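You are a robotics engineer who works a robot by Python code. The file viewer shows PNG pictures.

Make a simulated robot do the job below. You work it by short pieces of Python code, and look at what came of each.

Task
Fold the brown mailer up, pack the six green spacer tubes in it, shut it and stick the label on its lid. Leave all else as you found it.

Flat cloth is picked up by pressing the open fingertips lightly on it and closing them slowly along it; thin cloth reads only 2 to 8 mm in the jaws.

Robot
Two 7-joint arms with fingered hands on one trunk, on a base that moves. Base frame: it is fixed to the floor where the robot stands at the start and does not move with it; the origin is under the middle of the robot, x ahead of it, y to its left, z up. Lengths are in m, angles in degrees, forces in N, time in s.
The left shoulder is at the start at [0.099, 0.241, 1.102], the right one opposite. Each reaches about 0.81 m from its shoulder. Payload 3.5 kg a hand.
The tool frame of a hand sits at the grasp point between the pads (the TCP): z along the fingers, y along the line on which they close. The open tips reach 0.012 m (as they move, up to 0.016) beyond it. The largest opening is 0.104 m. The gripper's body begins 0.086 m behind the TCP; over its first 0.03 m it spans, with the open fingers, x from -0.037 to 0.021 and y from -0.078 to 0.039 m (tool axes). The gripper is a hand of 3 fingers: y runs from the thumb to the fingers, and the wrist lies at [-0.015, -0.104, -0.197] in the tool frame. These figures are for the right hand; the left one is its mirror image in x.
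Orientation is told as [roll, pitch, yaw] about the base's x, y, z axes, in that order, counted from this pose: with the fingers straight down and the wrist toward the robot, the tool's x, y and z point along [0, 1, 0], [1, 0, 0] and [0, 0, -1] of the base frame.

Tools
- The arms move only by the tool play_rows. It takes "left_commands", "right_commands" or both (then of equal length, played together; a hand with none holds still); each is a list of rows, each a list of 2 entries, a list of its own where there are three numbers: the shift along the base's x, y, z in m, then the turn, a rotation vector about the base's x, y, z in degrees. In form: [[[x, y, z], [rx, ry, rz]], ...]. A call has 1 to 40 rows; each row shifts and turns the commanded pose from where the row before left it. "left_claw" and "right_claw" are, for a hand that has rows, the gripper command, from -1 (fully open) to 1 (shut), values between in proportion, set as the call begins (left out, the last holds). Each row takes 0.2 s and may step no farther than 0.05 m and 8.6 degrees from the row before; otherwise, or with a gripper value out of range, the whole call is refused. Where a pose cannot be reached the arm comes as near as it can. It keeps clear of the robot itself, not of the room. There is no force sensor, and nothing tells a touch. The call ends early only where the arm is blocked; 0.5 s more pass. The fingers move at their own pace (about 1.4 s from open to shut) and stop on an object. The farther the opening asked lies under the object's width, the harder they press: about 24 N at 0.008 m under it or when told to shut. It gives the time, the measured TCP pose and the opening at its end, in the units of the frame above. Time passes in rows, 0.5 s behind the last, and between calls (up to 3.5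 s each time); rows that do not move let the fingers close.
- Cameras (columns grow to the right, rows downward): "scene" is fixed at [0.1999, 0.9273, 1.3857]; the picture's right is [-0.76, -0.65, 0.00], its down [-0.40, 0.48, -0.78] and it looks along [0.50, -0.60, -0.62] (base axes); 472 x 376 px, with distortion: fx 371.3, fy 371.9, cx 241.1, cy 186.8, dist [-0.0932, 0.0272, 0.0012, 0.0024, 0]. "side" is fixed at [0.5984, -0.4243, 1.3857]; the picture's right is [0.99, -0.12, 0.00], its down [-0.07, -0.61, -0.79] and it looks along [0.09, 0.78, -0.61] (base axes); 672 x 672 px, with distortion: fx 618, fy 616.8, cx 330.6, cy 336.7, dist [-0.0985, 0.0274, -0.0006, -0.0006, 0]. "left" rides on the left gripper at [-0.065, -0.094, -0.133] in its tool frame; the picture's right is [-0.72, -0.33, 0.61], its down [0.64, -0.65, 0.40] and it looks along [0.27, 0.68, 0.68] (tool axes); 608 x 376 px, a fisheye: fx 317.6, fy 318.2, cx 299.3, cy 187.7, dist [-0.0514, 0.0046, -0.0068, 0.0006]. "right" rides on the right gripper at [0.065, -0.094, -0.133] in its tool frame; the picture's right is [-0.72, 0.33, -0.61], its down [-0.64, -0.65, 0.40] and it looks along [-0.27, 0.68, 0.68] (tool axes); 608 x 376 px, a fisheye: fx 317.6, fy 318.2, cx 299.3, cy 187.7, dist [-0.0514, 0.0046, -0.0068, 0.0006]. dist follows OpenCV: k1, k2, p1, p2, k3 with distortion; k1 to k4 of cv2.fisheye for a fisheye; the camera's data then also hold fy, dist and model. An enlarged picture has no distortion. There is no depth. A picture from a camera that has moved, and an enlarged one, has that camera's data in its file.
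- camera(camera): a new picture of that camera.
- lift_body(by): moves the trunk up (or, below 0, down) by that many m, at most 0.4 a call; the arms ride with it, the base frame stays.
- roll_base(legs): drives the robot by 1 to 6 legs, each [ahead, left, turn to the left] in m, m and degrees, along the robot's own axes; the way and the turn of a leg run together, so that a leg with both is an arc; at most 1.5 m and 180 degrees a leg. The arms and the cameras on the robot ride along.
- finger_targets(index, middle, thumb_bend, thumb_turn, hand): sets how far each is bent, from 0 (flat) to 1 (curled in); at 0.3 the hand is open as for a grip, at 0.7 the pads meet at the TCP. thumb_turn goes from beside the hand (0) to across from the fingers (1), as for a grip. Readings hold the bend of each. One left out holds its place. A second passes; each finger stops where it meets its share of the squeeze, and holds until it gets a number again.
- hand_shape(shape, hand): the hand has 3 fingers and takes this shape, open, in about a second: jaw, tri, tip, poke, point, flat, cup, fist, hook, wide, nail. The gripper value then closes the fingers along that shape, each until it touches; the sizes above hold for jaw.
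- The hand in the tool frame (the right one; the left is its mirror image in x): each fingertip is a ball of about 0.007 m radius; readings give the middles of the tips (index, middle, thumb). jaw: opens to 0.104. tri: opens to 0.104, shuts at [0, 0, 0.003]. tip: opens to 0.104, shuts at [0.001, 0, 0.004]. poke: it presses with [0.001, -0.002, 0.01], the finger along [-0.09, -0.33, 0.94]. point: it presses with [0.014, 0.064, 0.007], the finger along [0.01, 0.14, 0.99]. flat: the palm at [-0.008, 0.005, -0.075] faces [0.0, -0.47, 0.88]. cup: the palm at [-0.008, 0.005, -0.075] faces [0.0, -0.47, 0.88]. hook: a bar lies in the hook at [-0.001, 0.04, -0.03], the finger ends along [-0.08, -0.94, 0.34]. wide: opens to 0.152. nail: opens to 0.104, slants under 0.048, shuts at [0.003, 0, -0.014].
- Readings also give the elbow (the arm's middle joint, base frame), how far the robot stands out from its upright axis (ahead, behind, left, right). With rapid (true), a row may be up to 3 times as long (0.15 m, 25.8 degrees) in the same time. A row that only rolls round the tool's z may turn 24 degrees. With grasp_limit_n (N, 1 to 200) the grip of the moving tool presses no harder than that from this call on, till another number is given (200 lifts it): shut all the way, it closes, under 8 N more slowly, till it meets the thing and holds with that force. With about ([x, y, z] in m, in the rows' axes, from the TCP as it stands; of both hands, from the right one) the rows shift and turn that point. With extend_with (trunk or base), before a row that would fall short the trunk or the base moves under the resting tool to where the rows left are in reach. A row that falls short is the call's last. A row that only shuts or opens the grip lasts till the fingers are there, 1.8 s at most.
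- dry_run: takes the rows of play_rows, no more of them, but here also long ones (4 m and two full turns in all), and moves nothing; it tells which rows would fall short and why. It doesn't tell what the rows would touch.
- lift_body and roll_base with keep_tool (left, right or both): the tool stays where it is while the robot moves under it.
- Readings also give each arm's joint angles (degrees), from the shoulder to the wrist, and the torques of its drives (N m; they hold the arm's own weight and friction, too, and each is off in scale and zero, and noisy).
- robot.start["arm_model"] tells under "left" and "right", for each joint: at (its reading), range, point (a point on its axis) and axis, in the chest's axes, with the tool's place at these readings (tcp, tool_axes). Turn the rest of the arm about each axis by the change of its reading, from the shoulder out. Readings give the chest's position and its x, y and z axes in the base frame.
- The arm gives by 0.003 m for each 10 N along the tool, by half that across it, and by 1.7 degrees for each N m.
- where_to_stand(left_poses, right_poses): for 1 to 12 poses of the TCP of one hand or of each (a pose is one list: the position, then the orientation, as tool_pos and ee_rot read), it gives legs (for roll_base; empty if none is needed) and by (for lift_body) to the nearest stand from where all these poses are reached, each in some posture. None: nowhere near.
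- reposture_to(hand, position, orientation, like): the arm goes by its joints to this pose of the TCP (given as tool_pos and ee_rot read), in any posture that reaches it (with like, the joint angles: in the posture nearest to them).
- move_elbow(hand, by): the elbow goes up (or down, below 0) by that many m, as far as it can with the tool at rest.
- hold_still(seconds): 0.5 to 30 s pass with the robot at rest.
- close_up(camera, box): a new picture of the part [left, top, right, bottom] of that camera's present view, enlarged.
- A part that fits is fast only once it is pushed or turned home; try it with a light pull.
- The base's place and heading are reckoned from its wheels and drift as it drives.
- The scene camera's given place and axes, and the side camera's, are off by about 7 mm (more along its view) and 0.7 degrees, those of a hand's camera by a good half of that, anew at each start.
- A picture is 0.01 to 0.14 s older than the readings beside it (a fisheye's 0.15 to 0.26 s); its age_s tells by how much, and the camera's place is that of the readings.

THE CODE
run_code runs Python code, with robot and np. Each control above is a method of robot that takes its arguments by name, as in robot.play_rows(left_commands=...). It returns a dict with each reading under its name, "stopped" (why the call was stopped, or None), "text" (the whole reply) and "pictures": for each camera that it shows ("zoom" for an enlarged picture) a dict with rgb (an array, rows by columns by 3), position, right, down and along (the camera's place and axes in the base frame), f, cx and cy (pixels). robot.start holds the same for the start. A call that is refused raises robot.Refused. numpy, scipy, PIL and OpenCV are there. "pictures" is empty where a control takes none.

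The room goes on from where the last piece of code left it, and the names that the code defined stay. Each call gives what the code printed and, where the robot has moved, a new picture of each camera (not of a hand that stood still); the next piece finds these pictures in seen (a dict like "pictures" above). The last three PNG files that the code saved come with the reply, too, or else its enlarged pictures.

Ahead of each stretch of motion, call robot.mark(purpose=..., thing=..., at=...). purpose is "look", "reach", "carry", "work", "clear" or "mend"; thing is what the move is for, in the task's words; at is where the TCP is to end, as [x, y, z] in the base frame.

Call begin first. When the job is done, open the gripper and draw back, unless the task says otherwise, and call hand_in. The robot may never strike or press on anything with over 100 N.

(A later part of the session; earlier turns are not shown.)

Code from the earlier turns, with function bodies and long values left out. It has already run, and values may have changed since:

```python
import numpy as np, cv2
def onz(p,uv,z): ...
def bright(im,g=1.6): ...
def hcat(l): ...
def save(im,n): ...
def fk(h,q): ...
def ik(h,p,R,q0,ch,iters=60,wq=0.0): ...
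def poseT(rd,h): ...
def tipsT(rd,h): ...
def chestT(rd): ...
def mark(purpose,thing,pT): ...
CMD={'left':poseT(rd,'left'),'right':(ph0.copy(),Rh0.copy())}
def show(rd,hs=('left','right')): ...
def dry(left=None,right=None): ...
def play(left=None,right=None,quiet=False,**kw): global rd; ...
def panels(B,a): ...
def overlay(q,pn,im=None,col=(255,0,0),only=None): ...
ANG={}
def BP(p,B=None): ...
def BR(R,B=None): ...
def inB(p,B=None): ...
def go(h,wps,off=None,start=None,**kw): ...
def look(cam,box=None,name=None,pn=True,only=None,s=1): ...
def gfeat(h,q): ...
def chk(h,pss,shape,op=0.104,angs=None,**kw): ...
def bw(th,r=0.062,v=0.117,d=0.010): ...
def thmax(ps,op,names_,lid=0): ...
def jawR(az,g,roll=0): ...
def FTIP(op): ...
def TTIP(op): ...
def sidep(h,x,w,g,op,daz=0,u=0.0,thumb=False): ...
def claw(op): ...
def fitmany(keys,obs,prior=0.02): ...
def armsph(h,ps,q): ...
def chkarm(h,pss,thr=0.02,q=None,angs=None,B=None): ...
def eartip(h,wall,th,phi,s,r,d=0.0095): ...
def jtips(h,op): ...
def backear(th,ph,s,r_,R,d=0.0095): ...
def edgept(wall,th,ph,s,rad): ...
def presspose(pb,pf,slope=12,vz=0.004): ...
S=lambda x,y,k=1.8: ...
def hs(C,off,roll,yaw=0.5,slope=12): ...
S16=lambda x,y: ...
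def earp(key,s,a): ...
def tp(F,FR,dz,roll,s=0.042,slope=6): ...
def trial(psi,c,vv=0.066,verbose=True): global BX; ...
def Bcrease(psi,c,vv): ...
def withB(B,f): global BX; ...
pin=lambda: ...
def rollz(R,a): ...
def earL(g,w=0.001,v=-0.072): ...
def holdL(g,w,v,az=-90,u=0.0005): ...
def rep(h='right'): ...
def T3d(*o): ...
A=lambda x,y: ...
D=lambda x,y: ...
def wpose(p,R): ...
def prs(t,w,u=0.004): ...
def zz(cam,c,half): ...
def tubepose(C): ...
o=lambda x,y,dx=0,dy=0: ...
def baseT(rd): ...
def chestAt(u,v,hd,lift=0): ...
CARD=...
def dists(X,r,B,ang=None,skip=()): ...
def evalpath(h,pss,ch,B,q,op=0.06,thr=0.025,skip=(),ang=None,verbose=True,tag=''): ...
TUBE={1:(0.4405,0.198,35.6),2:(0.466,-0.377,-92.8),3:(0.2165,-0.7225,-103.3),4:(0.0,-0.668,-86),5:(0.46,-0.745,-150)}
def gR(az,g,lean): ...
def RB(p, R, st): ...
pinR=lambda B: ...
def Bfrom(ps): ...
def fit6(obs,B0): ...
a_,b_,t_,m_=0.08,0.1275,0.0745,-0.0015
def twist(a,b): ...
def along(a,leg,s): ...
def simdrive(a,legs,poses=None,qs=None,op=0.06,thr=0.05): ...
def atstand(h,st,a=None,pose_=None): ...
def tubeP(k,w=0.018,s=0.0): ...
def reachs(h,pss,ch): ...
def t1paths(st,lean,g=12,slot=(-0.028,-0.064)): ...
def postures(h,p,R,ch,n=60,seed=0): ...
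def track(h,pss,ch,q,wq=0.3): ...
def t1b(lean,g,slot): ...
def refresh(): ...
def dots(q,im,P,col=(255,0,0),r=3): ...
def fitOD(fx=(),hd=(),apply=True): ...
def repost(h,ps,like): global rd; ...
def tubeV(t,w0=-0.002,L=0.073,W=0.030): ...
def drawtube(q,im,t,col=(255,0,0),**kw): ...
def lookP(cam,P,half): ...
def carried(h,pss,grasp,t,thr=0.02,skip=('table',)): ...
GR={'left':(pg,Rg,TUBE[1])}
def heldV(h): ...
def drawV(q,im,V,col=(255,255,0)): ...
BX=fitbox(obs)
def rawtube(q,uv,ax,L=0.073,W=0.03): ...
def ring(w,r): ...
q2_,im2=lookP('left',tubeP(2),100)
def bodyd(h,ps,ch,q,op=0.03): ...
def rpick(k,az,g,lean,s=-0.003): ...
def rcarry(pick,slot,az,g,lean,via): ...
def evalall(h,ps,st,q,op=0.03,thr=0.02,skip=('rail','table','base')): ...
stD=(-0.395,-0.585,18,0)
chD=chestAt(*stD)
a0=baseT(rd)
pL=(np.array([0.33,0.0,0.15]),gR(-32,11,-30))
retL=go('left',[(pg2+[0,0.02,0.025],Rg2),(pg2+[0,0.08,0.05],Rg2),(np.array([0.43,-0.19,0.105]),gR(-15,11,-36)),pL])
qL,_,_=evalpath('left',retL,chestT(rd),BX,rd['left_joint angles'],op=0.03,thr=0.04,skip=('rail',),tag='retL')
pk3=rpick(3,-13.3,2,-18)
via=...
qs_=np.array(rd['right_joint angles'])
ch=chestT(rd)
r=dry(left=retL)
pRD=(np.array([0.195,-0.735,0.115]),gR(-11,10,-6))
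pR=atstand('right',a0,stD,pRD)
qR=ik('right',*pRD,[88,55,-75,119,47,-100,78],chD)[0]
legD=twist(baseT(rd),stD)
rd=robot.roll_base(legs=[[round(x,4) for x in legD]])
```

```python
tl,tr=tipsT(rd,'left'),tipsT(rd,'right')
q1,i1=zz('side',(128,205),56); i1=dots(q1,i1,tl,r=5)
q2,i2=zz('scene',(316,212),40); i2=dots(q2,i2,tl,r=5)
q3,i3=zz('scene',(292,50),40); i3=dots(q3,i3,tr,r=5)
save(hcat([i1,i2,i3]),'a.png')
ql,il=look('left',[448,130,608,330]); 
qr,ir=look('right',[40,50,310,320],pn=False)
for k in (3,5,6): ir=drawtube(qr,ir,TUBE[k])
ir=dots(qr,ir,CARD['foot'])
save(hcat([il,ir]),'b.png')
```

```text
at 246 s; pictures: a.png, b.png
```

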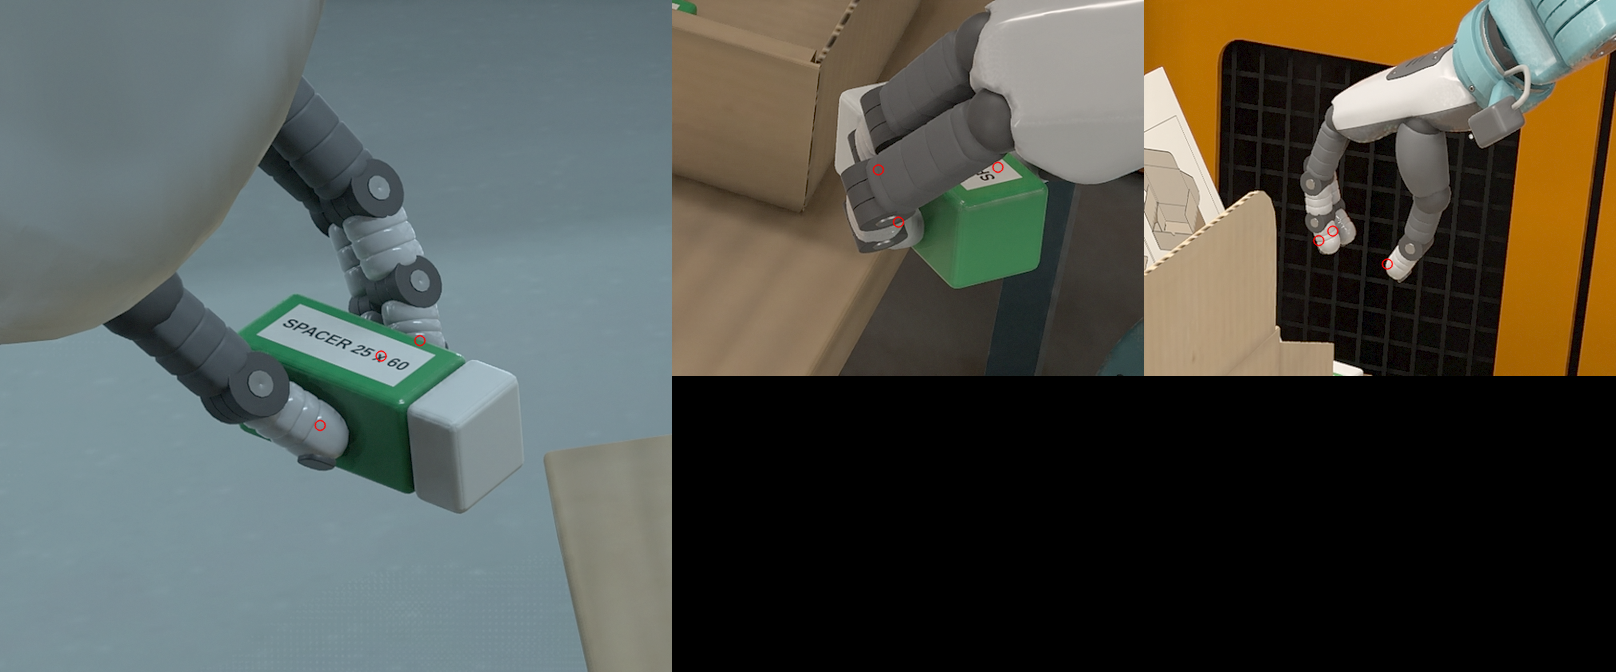

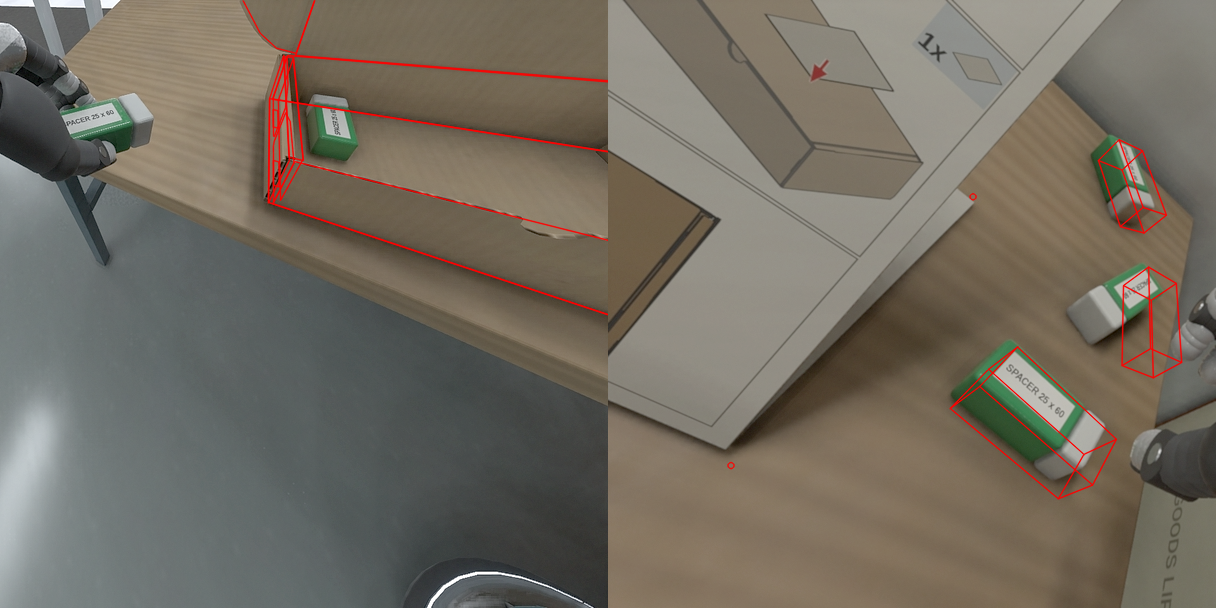

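```python
fx=[(q1,(322,429),tl[2]),(q2,(892-672,226),tl[1]),(q3,(1329-1144,243),tr[0]),(q3,(1345-1144,232),tr[1]),(q3,(1399-1144,268),tr[2])]
hd=[(qr,(727-608,449),CARD['foot'][1]),(ql,(266,201),BP((-a_,b_,m_))),(ql,(283,55),BP((a_,b_,t_)))]
fitOD(fx,hd)
ims=[];QR={}
for k,c,hf in ((3,(192,252),60),(6,(243,183),45),(5,(249,99),40)):
    QR[k],im=look('right',[c[0]-hf,c[1]-hf,c[0]+hf,c[1]+hf],pn=False); ims.append(drawtube(QR[k],im,TUBE[k]) if k!=6 else im)
save(hcat(ims),'a.png')
```

```text
delta mm,deg [-5.49  3.47 -0.57] rms 1.93 [1.8 0.8 1.6 1.  2.4 2.7 1.3 2.7]
base [-0.3966 -0.5856 17.6073]
at 246 s; pictures: a.png
```

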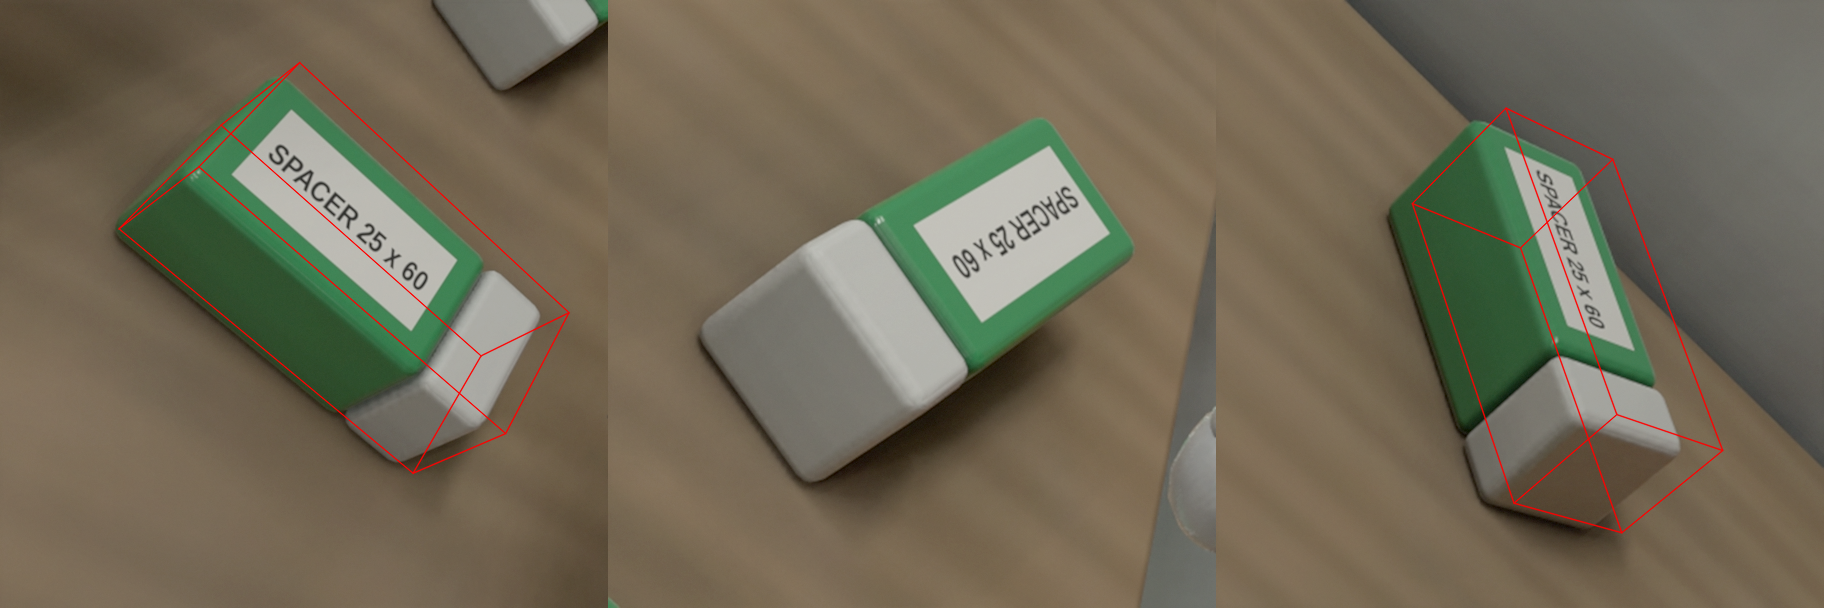

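```python
def sticker(q,pts,w=0.0265):
    """pts: two corners at the closed end, then two at the cap end"""
    P=onz(q,pts,w); d=P[2:].mean(0)-P[:2].mean(0); L=np.linalg.norm(d); d/=L; c=P.mean(0)+0.0075*d
    print('len',L.round(4),'wid',np.linalg.norm(P[0]-P[1]).round(4),end=' '); t=(round(float(c[0]),4),round(float(c[1]),4),round(float(np.degrees(np.arctan2(d[1],d[0]))),1)); print(t); return t
TUBE[3]=sticker(QR[3],[(291,110),(232,175),(457,260),(411,331)])
TUBE[6]=sticker(QR[6],[(442,146),(501,232),(374,322),(306,225)])
TUBE[5]=sticker(QR[5],[(289,147),(356,178),(418,351),(351,326)])
sticker(q2_ ,[(1,1),(1,2),(3,3),(3,4)]) if False else None
ims=[drawtube(QR[k],bright(QR[k]['rgb']),TUBE[k],L=0.071,W=0.029) for k in (3,6,5)]; save(hcat(ims),'a.png')
stD=(*baseT(rd),0); chD=chestT(rd)
Rp2=BR(gR(-6,11,-34)); pp2=BP([0.022,-0.061,0.0225])
plL=go('left',[(BP([-0.035,0.09,0.14]),gR(12,11,-34)),(pp2+[-0.012,0.025,0.085],Rp2)]); plL2=go('left',[(pp2+[-0.003,0.005,0.035],Rp2),(pp2,Rp2)],start=plL[-1])
print(evalall('left',plL+plL2,stD,rd['left_joint angles'],op=0.04)); carried('left',plL+plL2,GR['left'][:2],TUBE[2],0.03)
pk3=rpick(3,TUBE[3][2]+90,2,-16)
aR=go('right',[(pk3[0]+[-0.004,0.002,0.04],pk3[1]),pk3],n=len(plL))
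print(evalall('right',aR,stD,rd['right_joint angles'],op=0.06,thr=0.04))
dry(left=plL+plL2,right=aR);
```

```text
len 0.0424 wid 0.0181 (0.2153, -0.7194, -103.1)
len 0.0428 wid 0.0178 (0.3259, -0.7483, 153.4)
len 0.043 wid 0.0182 (0.4578, -0.7142, -143.9)
(array([ 71.2554,  74.2942, -84.5079, 121.2762,  66.9534, -17.2178,  45.0996]), "e 0.000 body 0.183 reach 0.32-0.35 elw 0.25 elv -0.11 q2 74..123 q7 16..45 {'lid': (5, 'middle'), 'B': (2, 'middle'), 'F': (14, 'wrist')}")
tube {'sR': (0.021, 11), 'iR': (0.009, 12), 'base': (-0.003, 12), 'oR': (0.018, 12)}
(array([  81.5175,   48.8443,  -81.306 ,  109.7   ,   34.9267, -101.3187,   82.0591]), "e 0.000 body 0.178 reach 0.30-0.38 elw 0.23 elv -0.97 q2 48..60 q7 80..83 {'card_face': (30, 'palm')}")
DRY: every row is in reach
left fingertips at the last pose, as now bent (base frame): [[0.66, 0.205, 0.826], [0.658, 0.219, 0.816], [0.622, 0.201, 0.817]]
right fingertips at the last pose, as now bent (base frame): [[0.973, -0.185, 0.814], [0.972, -0.2, 0.819], [0.923, -0.19, 0.815]]
at 246 s; pictures: scene, side, a.png
```

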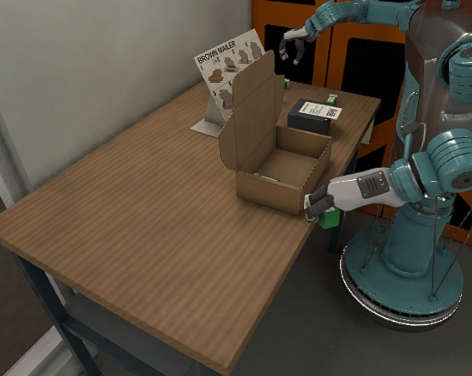

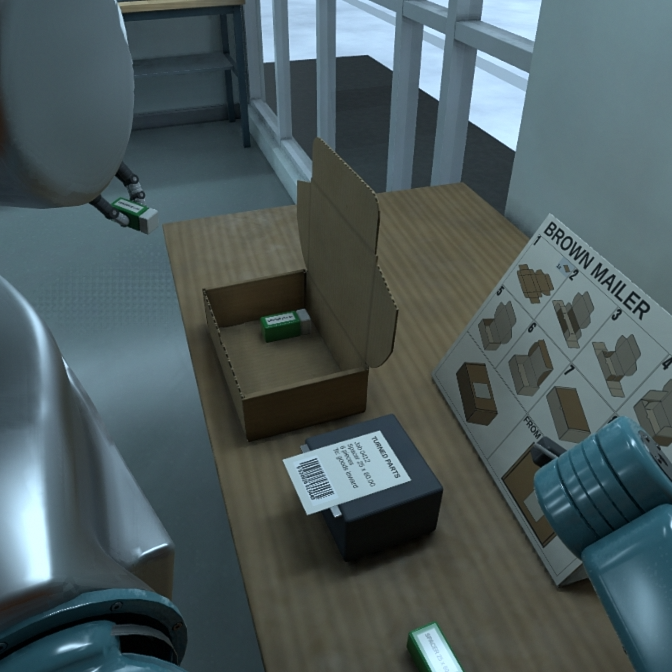

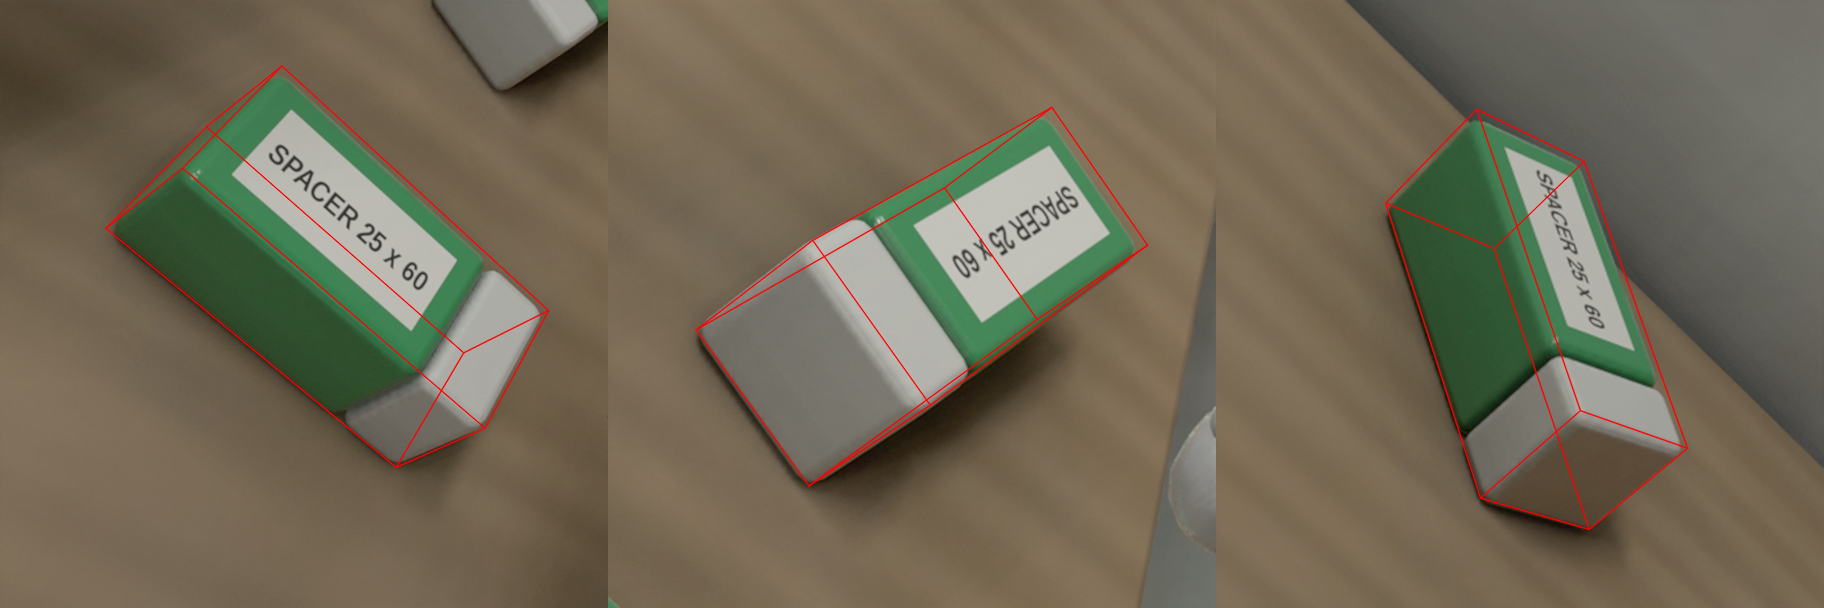

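```python
mark('carry','green spacer tube 2',pp2)
play(left=plL,right=aR,right_claw=claw(0.058))
def heldV(h):
    pg_,Rg_,t=GR[h]; p,R=poseT(rd,h); return p+((tubeV(t,L=0.071,W=0.029)-pg_)@Rg_)@R.T
ql,il=look('left',[250,100,526,376]); qs,is_=look('side',[190,230,410,450])
qr,ir=lookP('right',tubeP(3),90)
save(hcat([drawV(ql,il,heldV('left')),drawV(qs,is_,heldV('left')),drawtube(qr,ir,TUBE[3],L=0.071,W=0.029)]),'a.png')
```

```text
left T [-0.015  -0.2379  0.1071] err [-0.6  1.1 -0.4] rot [-0.2 -0.  -0. ] w 0.0202 q [78, 82, -76, 126, 91, -27, 31]
   tips [[0.0025, -0.2446, 0.1097], [0.0029, -0.2302, 0.1009], [-0.0366, -0.2415, 0.1018]] bend [0.62, 0.62, 0.6, 1.0] tq [7.14, 3.1, 6.21, 0.76, 0.18, 0.84, 0.04]
right T [ 0.2177 -0.7171  0.017 ] err [ 1.8 -0.6 -0. ] rot [ 0.   0.1 -0. ] w 0.0558 q [80, 49, -79, 109, 34, -102, 81]
   tips [[0.2546, -0.7195, 0.0122], [0.25, -0.737, 0.0171], [0.1814, -0.7109, 0.0128]] bend [0.48, 0.48, 0.5, 1.0] tq [9.62, 2.01, 5.02, 0.88, -0.67, -0.11, -0.01]
at 248 s; pictures: scene, right, left, side, a.png
```

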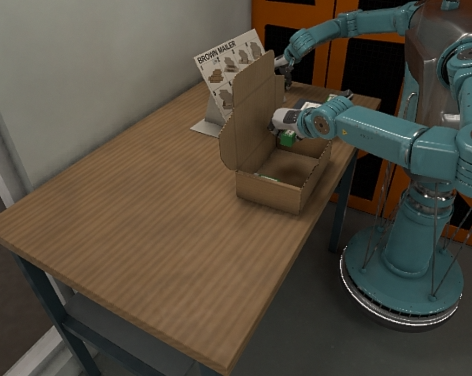

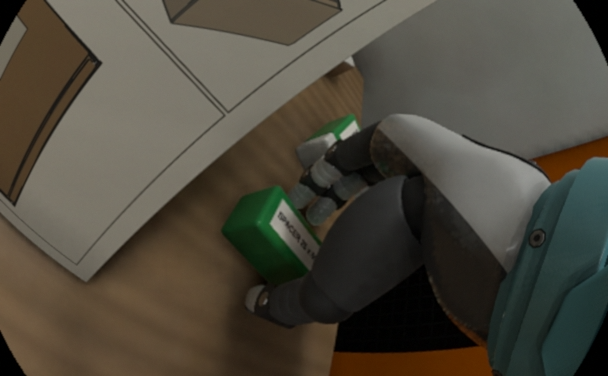

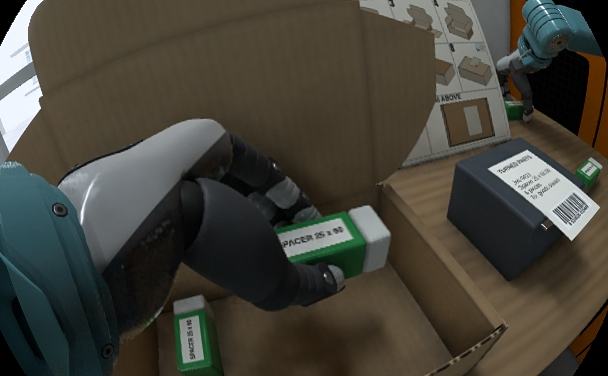

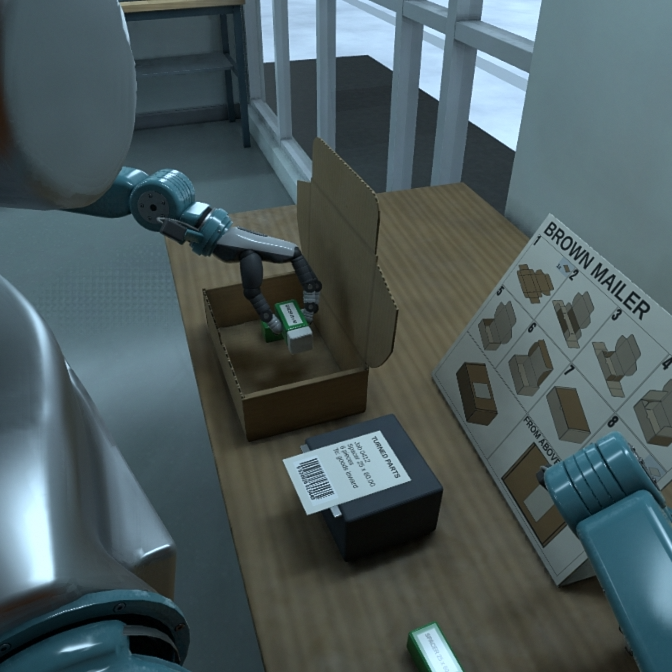

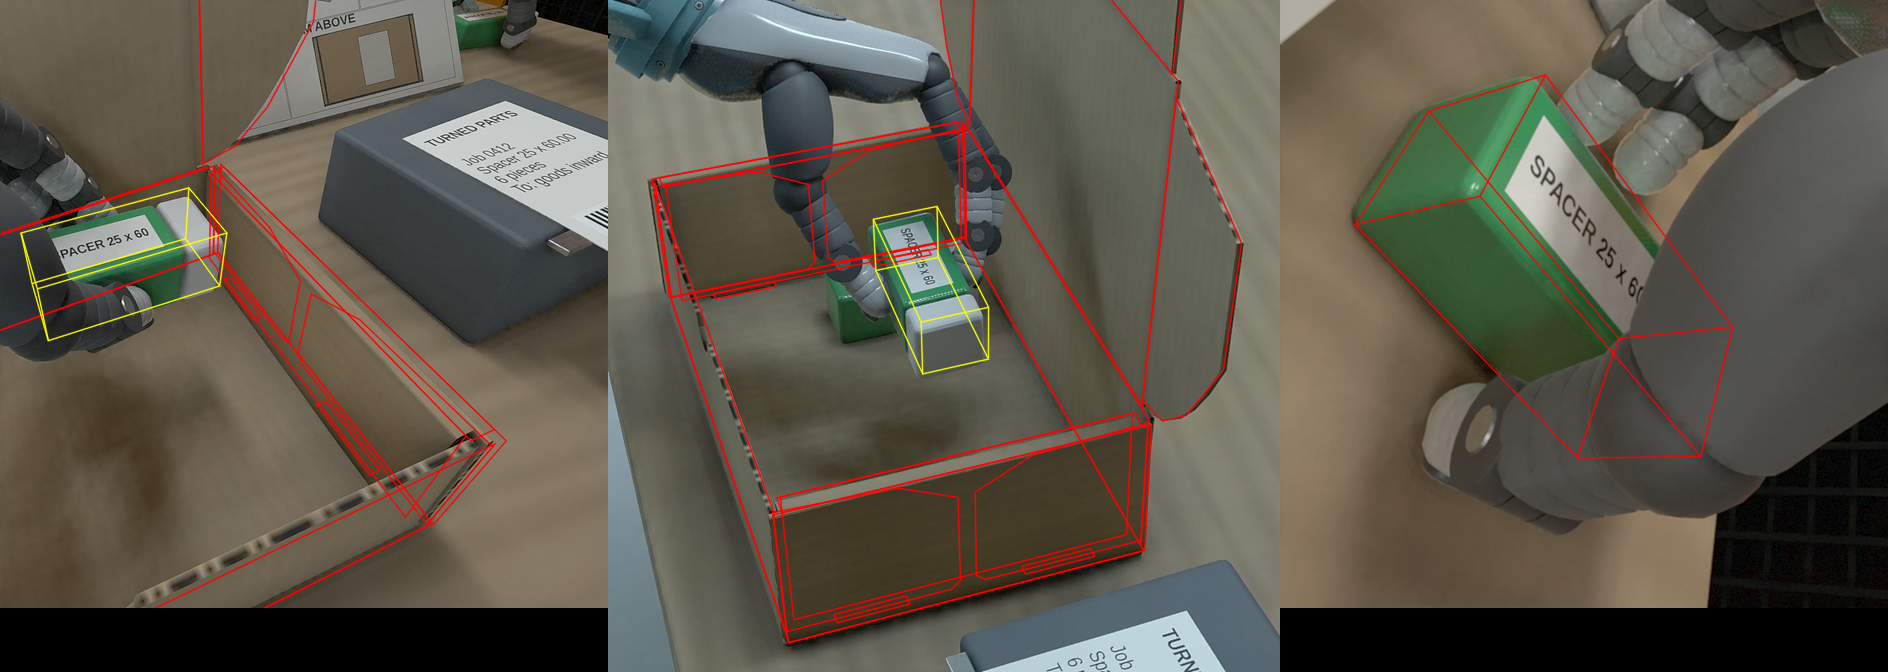

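```python
pp2=BP([0.023,-0.0575,0.022]); Rp2=BR(gR(-4,11,-34))
plL2=go('left',[(pp2+[-0.003,0.005,0.035],Rp2),(pp2,Rp2)])
play(left=plL2,right=[CMD['right']]*len(plL2),right_claw=1,grasp_limit_n=16,quiet=True)
mark('clear','green spacer tube 2',pp2+[-0.02,0.03,0.09])
play(left=[CMD['left']],left_claw=claw(0.038),quiet=True); show(rd)
GR['right']=(poseT(rd,'right')[0],CMD['right'][1],TUBE[3])
ql,il=look('left',[250,100,526,376]); qs,is_=look('side',[190,230,410,450])
qr,ir=lookP('right',tubeP(3),90)
save(hcat([drawV(ql,il,heldV('left')),drawV(qs,is_,heldV('left')),drawtube(qr,ir,TUBE[3],L=0.071,W=0.029)]),'a.png')
```

```text
left T [-0.002  -0.2588  0.0224] err [-0.5  1.7  0.4] rot [-0.1 -0.  -0.1] w 0.0363 q [70, 74, -83, 121, 63, -17, 50]
   tips [[0.0245, -0.2643, 0.0261], [0.0249, -0.2504, 0.0172], [-0.0293, -0.2626, 0.0155]] bend [0.55, 0.55, 0.56, 1.0] tq [7.64, 4.79, 5.06, 1.81, -0.02, 0.77, 0.04]
right T [ 0.2179 -0.717   0.0169] err [ 1.9 -0.5 -0.1] rot [ 0.1  0.1 -0. ] w 0.0239 q [80, 49, -79, 109, 34, -102, 81]
   tips [[0.2367, -0.7175, 0.0123], [0.2323, -0.7324, 0.0167], [0.1957, -0.7125, 0.0137]] bend [0.62, 0.62, 0.59, 1.0] tq [9.93, 2.65, 4.92, 1.14, -0.69, -0.19, -0.05]
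at 251 s; pictures: scene, right, left, side, a.png
```

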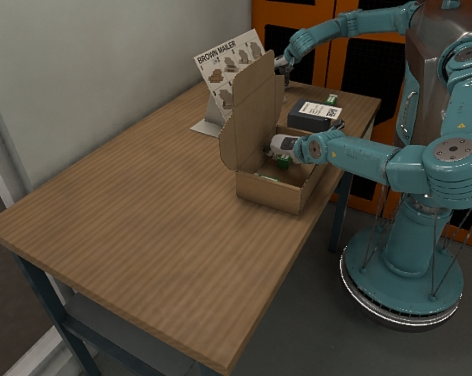

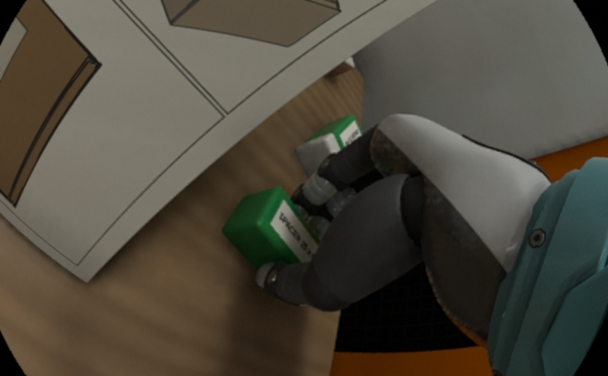

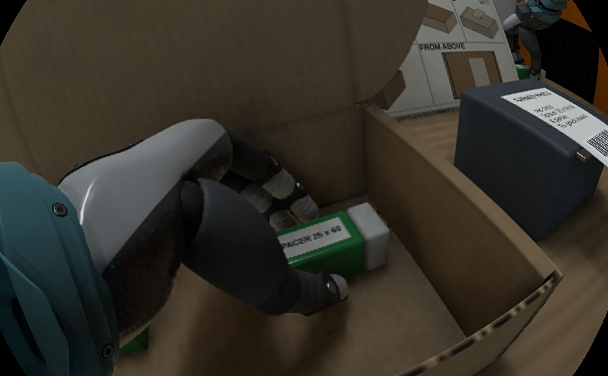

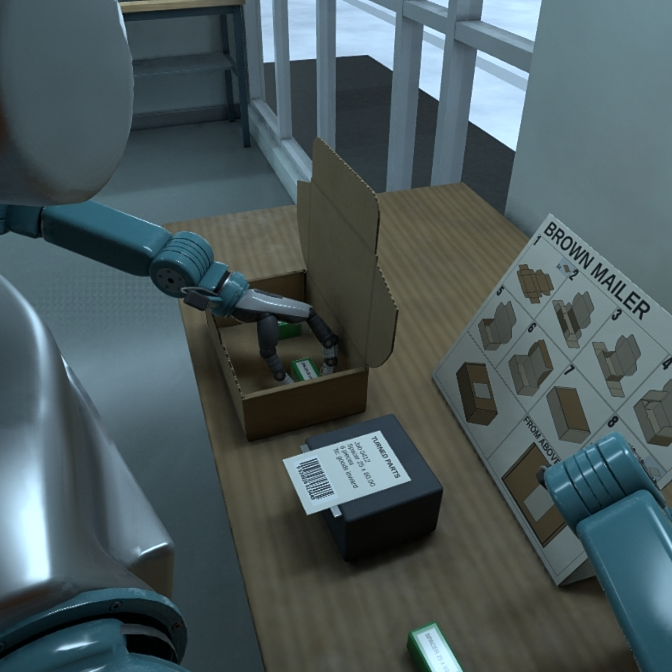

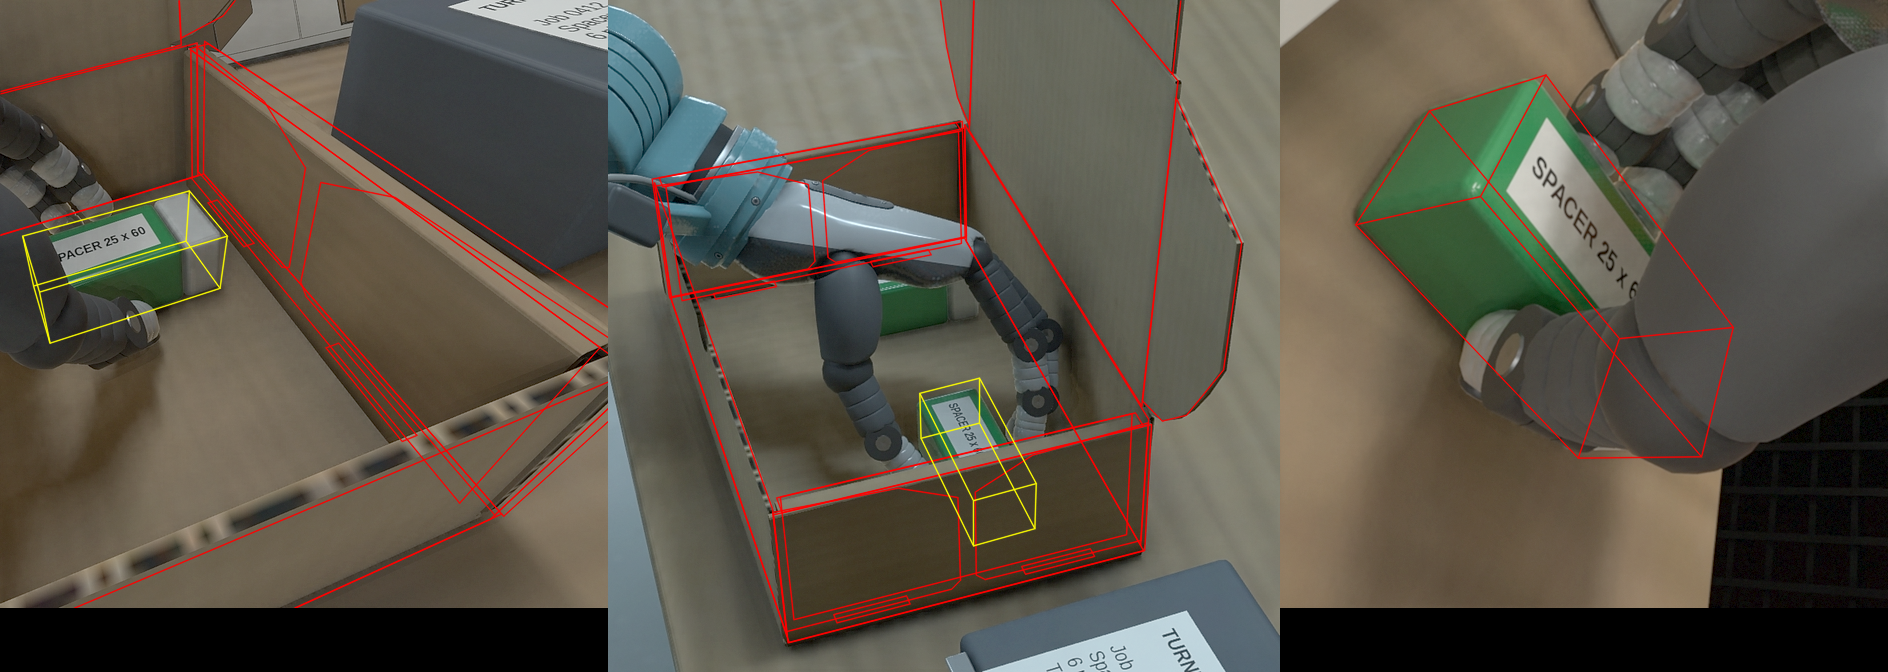

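```python
LP=(np.array([-0.105,-0.02,0.15]),gR(5,8,-25))
outL=go('left',[(pp2+[-0.004,0.008,0.04],Rp2),(pp2+[-0.02,0.035,0.095],Rp2),LP])
print(evalall('left',outL,stD,rd['left_joint angles'],op=0.04))
def carryR(slot,az,g,lean,first=()):
    p0,R_=CMD['right']; Rp=BR(gR(az,g,lean)); pp=BP([slot[0],slot[1],0.0205])
    a=go('right',list(first)+[(np.array([0.125,-0.6,0.125]),gR(25,g,-10)),(np.array([0.01,-0.47,0.13]),gR(58,g,-8)),(BP([-0.012,-0.13,0.125]),gR(82,g,-14)),(pp+[-0.012,-0.01,0.09],Rp)])
    return a,pp,Rp
cR,pp3,Rp3=carryR((0.026,0.013),90,2,-16,[(pk3[0]+[-0.015,0.003,0.05],pk3[1])])
dn=go('right',[(pp3+[-0.003,0,0.035],Rp3),(pp3,Rp3)],start=cR[-1])
print(len(outL),len(cR),evalall('right',cR+dn,stD,rd['right_joint angles'],op=0.04,thr=0.03)); carried('right',cR+dn,GR['right'][:2],TUBE[3],0.035)
dry(left=outL,right=cR+dn);
```

```text
(array([ 87.948 , 102.2389, -77.1603, 102.7283, 128.2039, -49.2369, -15.711 ]), "e 0.000 body 0.183 reach 0.31-0.41 elw 0.25 elv -0.05 q2 76..102 q7 -15..49 {'B': (3, 'middle'), 'lid': (4, 'middle')}")
10 19 (array([ 87.6856, -19.6697, -90.4276,  61.8643,  52.9029, -51.2297,  10.6115]), "e 0.000 body 0.065 reach 0.27-0.53 elw 0.23 elv -0.93 q2 -19..51 q7 10..80 {'card_face': (23, 'index')}")
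tube {'card_face': (0.024, 3), 'printer': (0.032, 9), 'label': (0.031, 12), 'oR': (0.03, 14), 'sR': (0.028, 15), 'iR': (0.028, 15), 'lid': (0.019, 19), 'B': (0.011, 21), 'base': (-0.001, 21)}
DRY: every row is in reach
left fingertips at the last pose, as now bent (base frame): [[0.519, 0.429, 0.953], [0.514, 0.443, 0.946], [0.466, 0.416, 0.944]]
right fingertips at the last pose, as now bent (base frame): [[0.621, 0.299, 0.818], [0.636, 0.303, 0.822], [0.635, 0.261, 0.819]]
at 251 s; pictures: scene, side
```

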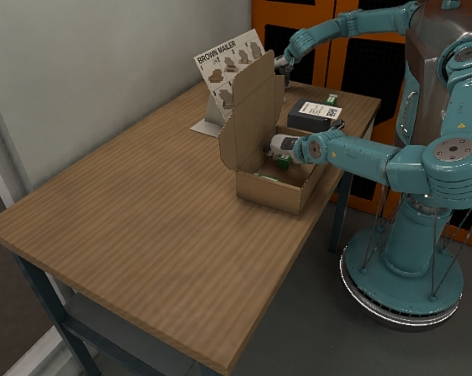

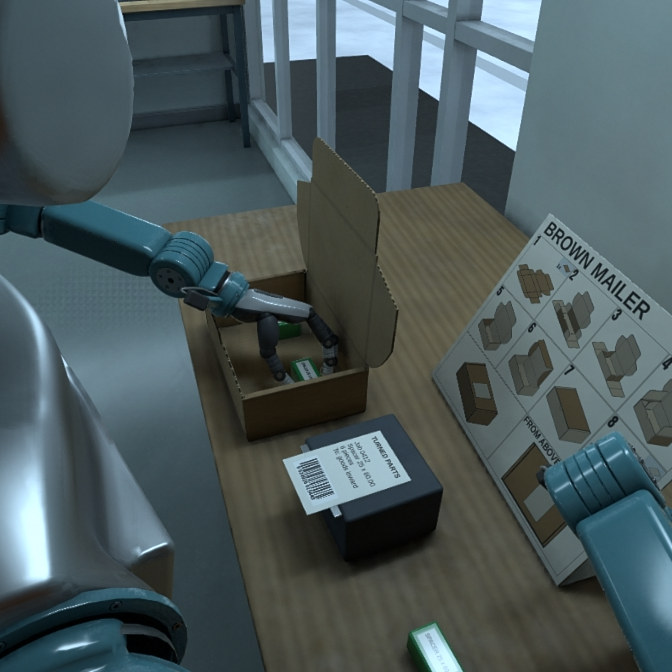

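```python
mark('carry','green spacer tube 3',pp3)
play(left=outL,right=cR)
def checkin(h='right'):
    global qs,ql,qr
    qs,is_=look('side',[190,230,410,450]); ql,il=lookP('left',BP([0,0,0.02]),110); qr,ir=look('right',[100,60,400,360])
    il=overlay(ql,panels(BX,ANG))
    save(hcat([drawV(ql,il,heldV(h)),drawV(qs,is_,heldV(h)),drawV(qr,ir,heldV(h))]),'a.png')
checkin()
```

```text
left T [-0.1019 -0.021   0.1496] err [ 3.1 -1.  -0.4] rot [-0.3 -0.2  0.1] w 0.0366 q [89, 101, -78, 102, 128, -49, -15]
   tips [[-0.0748, -0.0242, 0.1513], [-0.0762, -0.0092, 0.1447], [-0.1285, -0.0254, 0.1432]] bend [0.55, 0.55, 0.57, 1.0] tq [4.43, 2.79, 6.2, -0.14, 0.49, 0.48, 0.03]
right T [-0.0142 -0.1996  0.1109] err [-1.3  0.4  0.4] rot [-0.  -0.1 -0.4] w 0.0231 q [99, -17, -86, 71, 60, -60, 15]
   tips [[-0.0183, -0.1828, 0.1066], [-0.0029, -0.1817, 0.1107], [-0.0113, -0.2218, 0.1074]] bend [0.62, 0.61, 0.59, 1.0] tq [10.28, -0.37, 5.17, 0.48, -0.44, 0.42, -0.02]
at 255 s; pictures: scene, right, left, side, a.png
```

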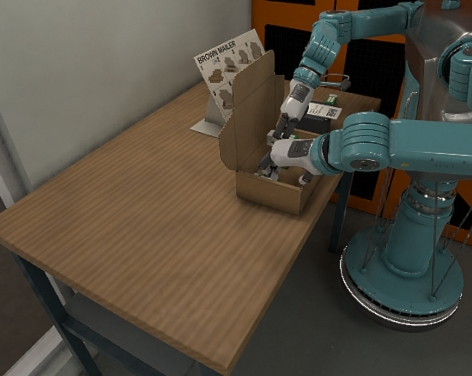

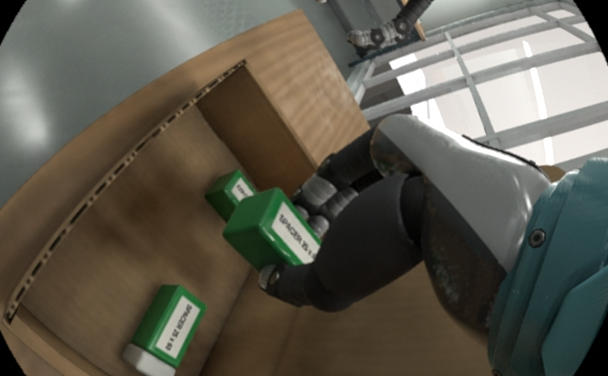

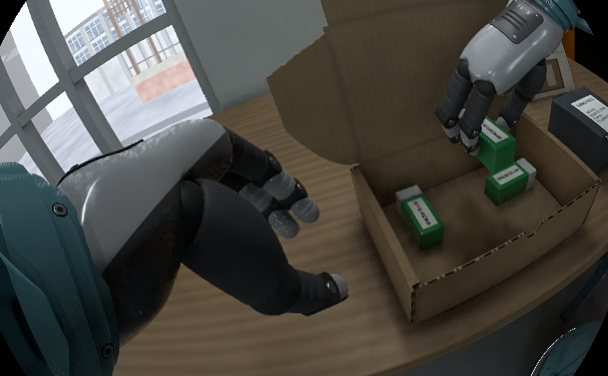

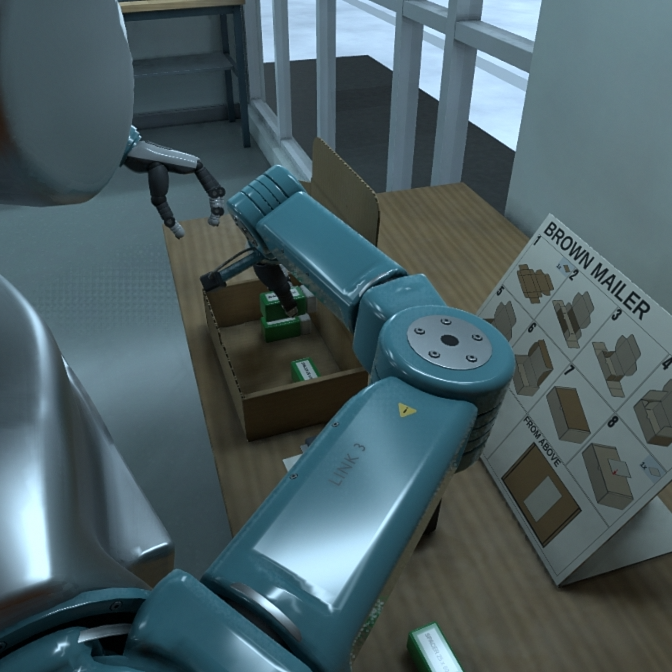

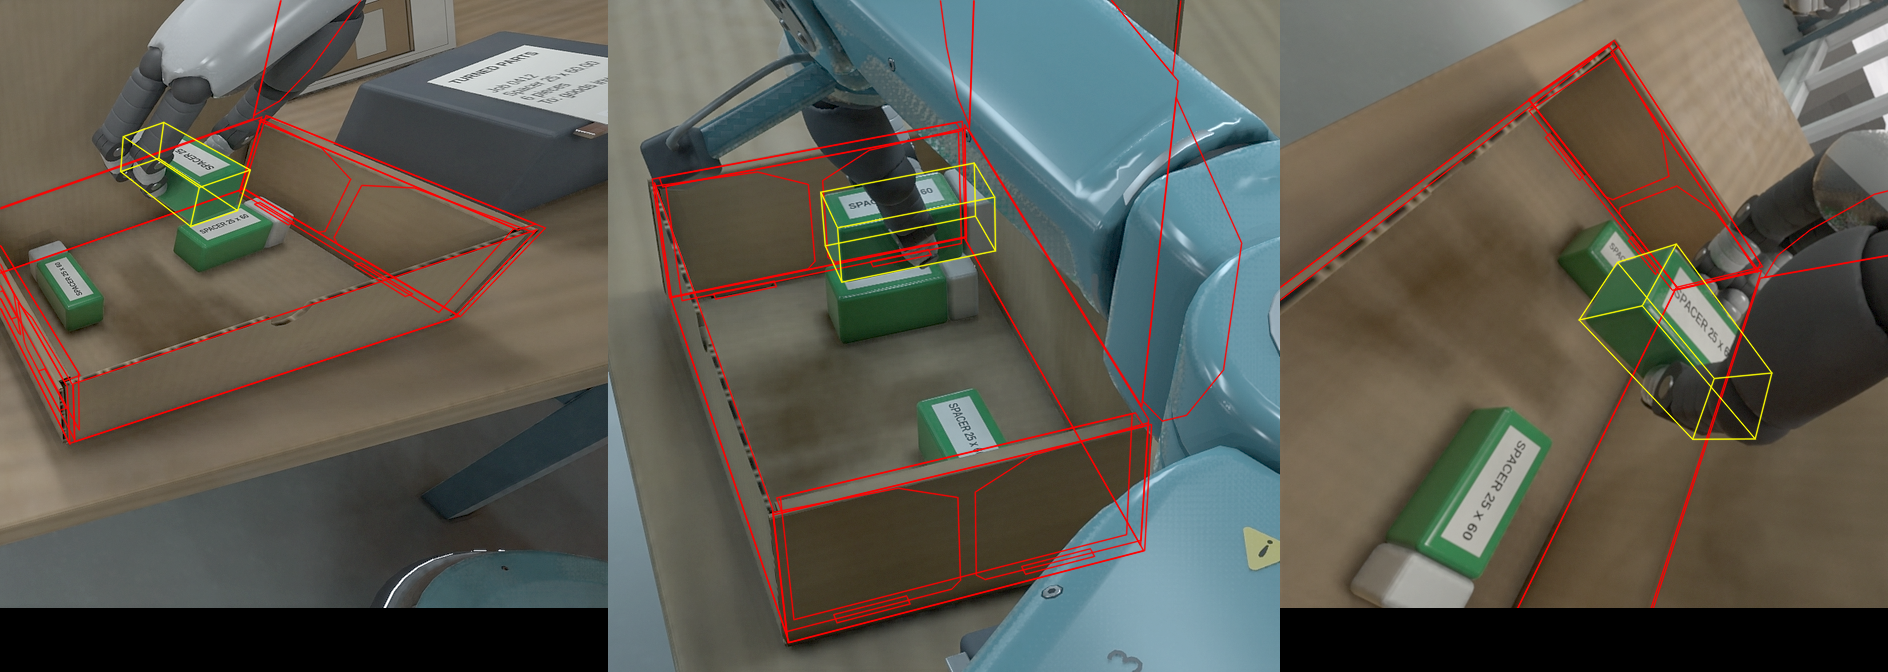

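```python
def inbox(t):
    c=inB([t[0],t[1],0]); ax=t[2]-np.degrees(np.arctan2(BX[1,0],BX[0,0])); V=np.array([inB(v) for v in tubeV(t,L=0.070,W=0.028)])
    print('   box: centre',c[:2].round(4),'axis',round(ax,1),'u',V[:,0].min().round(3),V[:,0].max().round(3),'v',V[:,1].min().round(3),V[:,1].max().round(3))
IN={}
IN[1]=sticker(ql,[(72,305),(91,297),(46,262),(63,254)],0.0285); inbox(IN[1])
IN[2]=sticker(qr,[(236,423),(261,441),(162,531),(193,553)],0.0285); inbox(IN[2])
pp3=BP([0.031,0.008,0.0205])
dn=go('right',[(pp3+[-0.003,0,0.035],Rp3),(pp3,Rp3)])
print(evalall('right',dn,stD,rd['right_joint angles'],op=0.04,thr=0.03)); carried('right',dn,GR['right'][:2],TUBE[3],0.035)
V=np.array([inB(pp3+Rp3@(GR['right'][1].T@(v-GR['right'][0]))) for v in tubeV(TUBE[3],L=0.07,W=0.028)]); print(V.min(0),V.max(0))
```

```text
len 0.0493 wid 0.0155 (0.0027, -0.1308, -2.1)
   box: centre [0.0315 0.072 ] axis -4.0 u -0.004 0.067 v 0.056 0.088
len 0.0438 wid 0.0149 (-0.0034, -0.2591, -89.6)
   box: centre [ 0.0212 -0.0561] axis -91.5 u 0.006 0.036 v -0.091 -0.021
(array([ 89.2183, -18.446 , -92.2467,  62.9997,  54.6375, -50.0294,  11.5539]), "e 0.000 body 0.129 reach 0.51-0.53 elw 0.24 elv -0.59 q2 -18..-17 q7 11..12 {'B': (28, 'middle')}")
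tube {'B': (0.006, 2), 'lid': (0.015, 0), 'base': (-0.001, 2)}
[-0.0011 -0.008   0.0016] [0.0689 0.02   0.0296]
at 255 s; pictures: none, as the robot has not moved
```

```python
pp3=BP([0.033,0.0175,0.020])
dn=go('right',[(pp3+[-0.003,0,0.035],Rp3),(pp3,Rp3)])
play(right=dn,quiet=True)
mark('clear','green spacer tube 3',pp3+[-0.012,-0.01,0.09])
play(right=[CMD['right']],right_claw=claw(0.037))
checkin()
# tube 6
def outR(pp,Rp,g): return [(pp+[-0.003,0,0.04],Rp),(pp+[-0.014,-0.01,0.09],Rp),(BP([-0.015,-0.13,0.12]),gR(84,g,-14)),(np.array([0.01,-0.47,0.125]),gR(70,g,-12))]
for lean in (-12,-20):
    pk6=rpick(6,TUBE[6][2]-90,0,lean)
    toR=go('right',outR(pp3,Rp3,2)+[(np.array([0.13,-0.63,0.115]),gR(64,2,-16)),(np.array([0.22,-0.725,0.10]),pk6[1]),(pk6[0]+[-0.02,0.005,0.055],pk6[1])])
    d6=go('right',[pk6],start=toR[-1])
    print(len(toR),evalall('right',toR+d6,stD,rd['right_joint angles'],op=0.056,thr=0.04))
```

```text
right T [ 0.0048 -0.1826  0.0208] err [-1.2  2.6  0.8] rot [-0.  0. -0.] w 0.0369 q [90, -21, -92, 58, 57, -49, 9]
   tips [[-0.0006, -0.1571, 0.0157], [0.0145, -0.1565, 0.0205], [0.0072, -0.2098, 0.0172]] bend [0.55, 0.55, 0.56, 1.0] tq [10.34, -3.2, 4.49, 0.74, -0.19, 0.35, -0.05]
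22 (array([ 87.1026,  58.245 , -82.8789,  74.1235,  96.448 , -44.8654, -39.7707]), "e 0.000 body 0.067 reach 0.26-0.53 elw 0.25 elv -1.02 q2 -20..74 q7 -39..49 {'B': (27, 'middle'), 'lid': (33, 'middle'), 'sL': (37, 'middle'), 'iL': (37, 'middle'), 'sR': (35, 'index'), 'iR': (35, 'index'), 'oR': (36, 'thumb'), 'printer': (37, 'index'), 'label': (37, 'thumb'), 'dR': (39, 'middle'), 'card_face': (20, 'middle'), 'gate': (18, 'upper')}")
22 (array([ 87.5563,  61.0504, -85.8533,  82.5597,  83.2193, -38.741 , -30.1746]), "e 0.000 body 0.067 reach 0.26-0.53 elw 0.25 elv -1.02 q2 -20..74 q7 -30..49 {'B': (27, 'middle'), 'lid': (33, 'middle'), 'sL': (37, 'middle'), 'iL': (37, 'middle'), 'sR': (35, 'index'), 'iR': (35, 'index'), 'oR': (36, 'thumb'), 'printer': (37, 'index'), 'label': (37, 'thumb'), 'dR': (39, 'middle'), 'card_face': (20, 'middle'), 'gate': (17, 'upper')}")
at 258 s; pictures: scene, right, side, a.png
```

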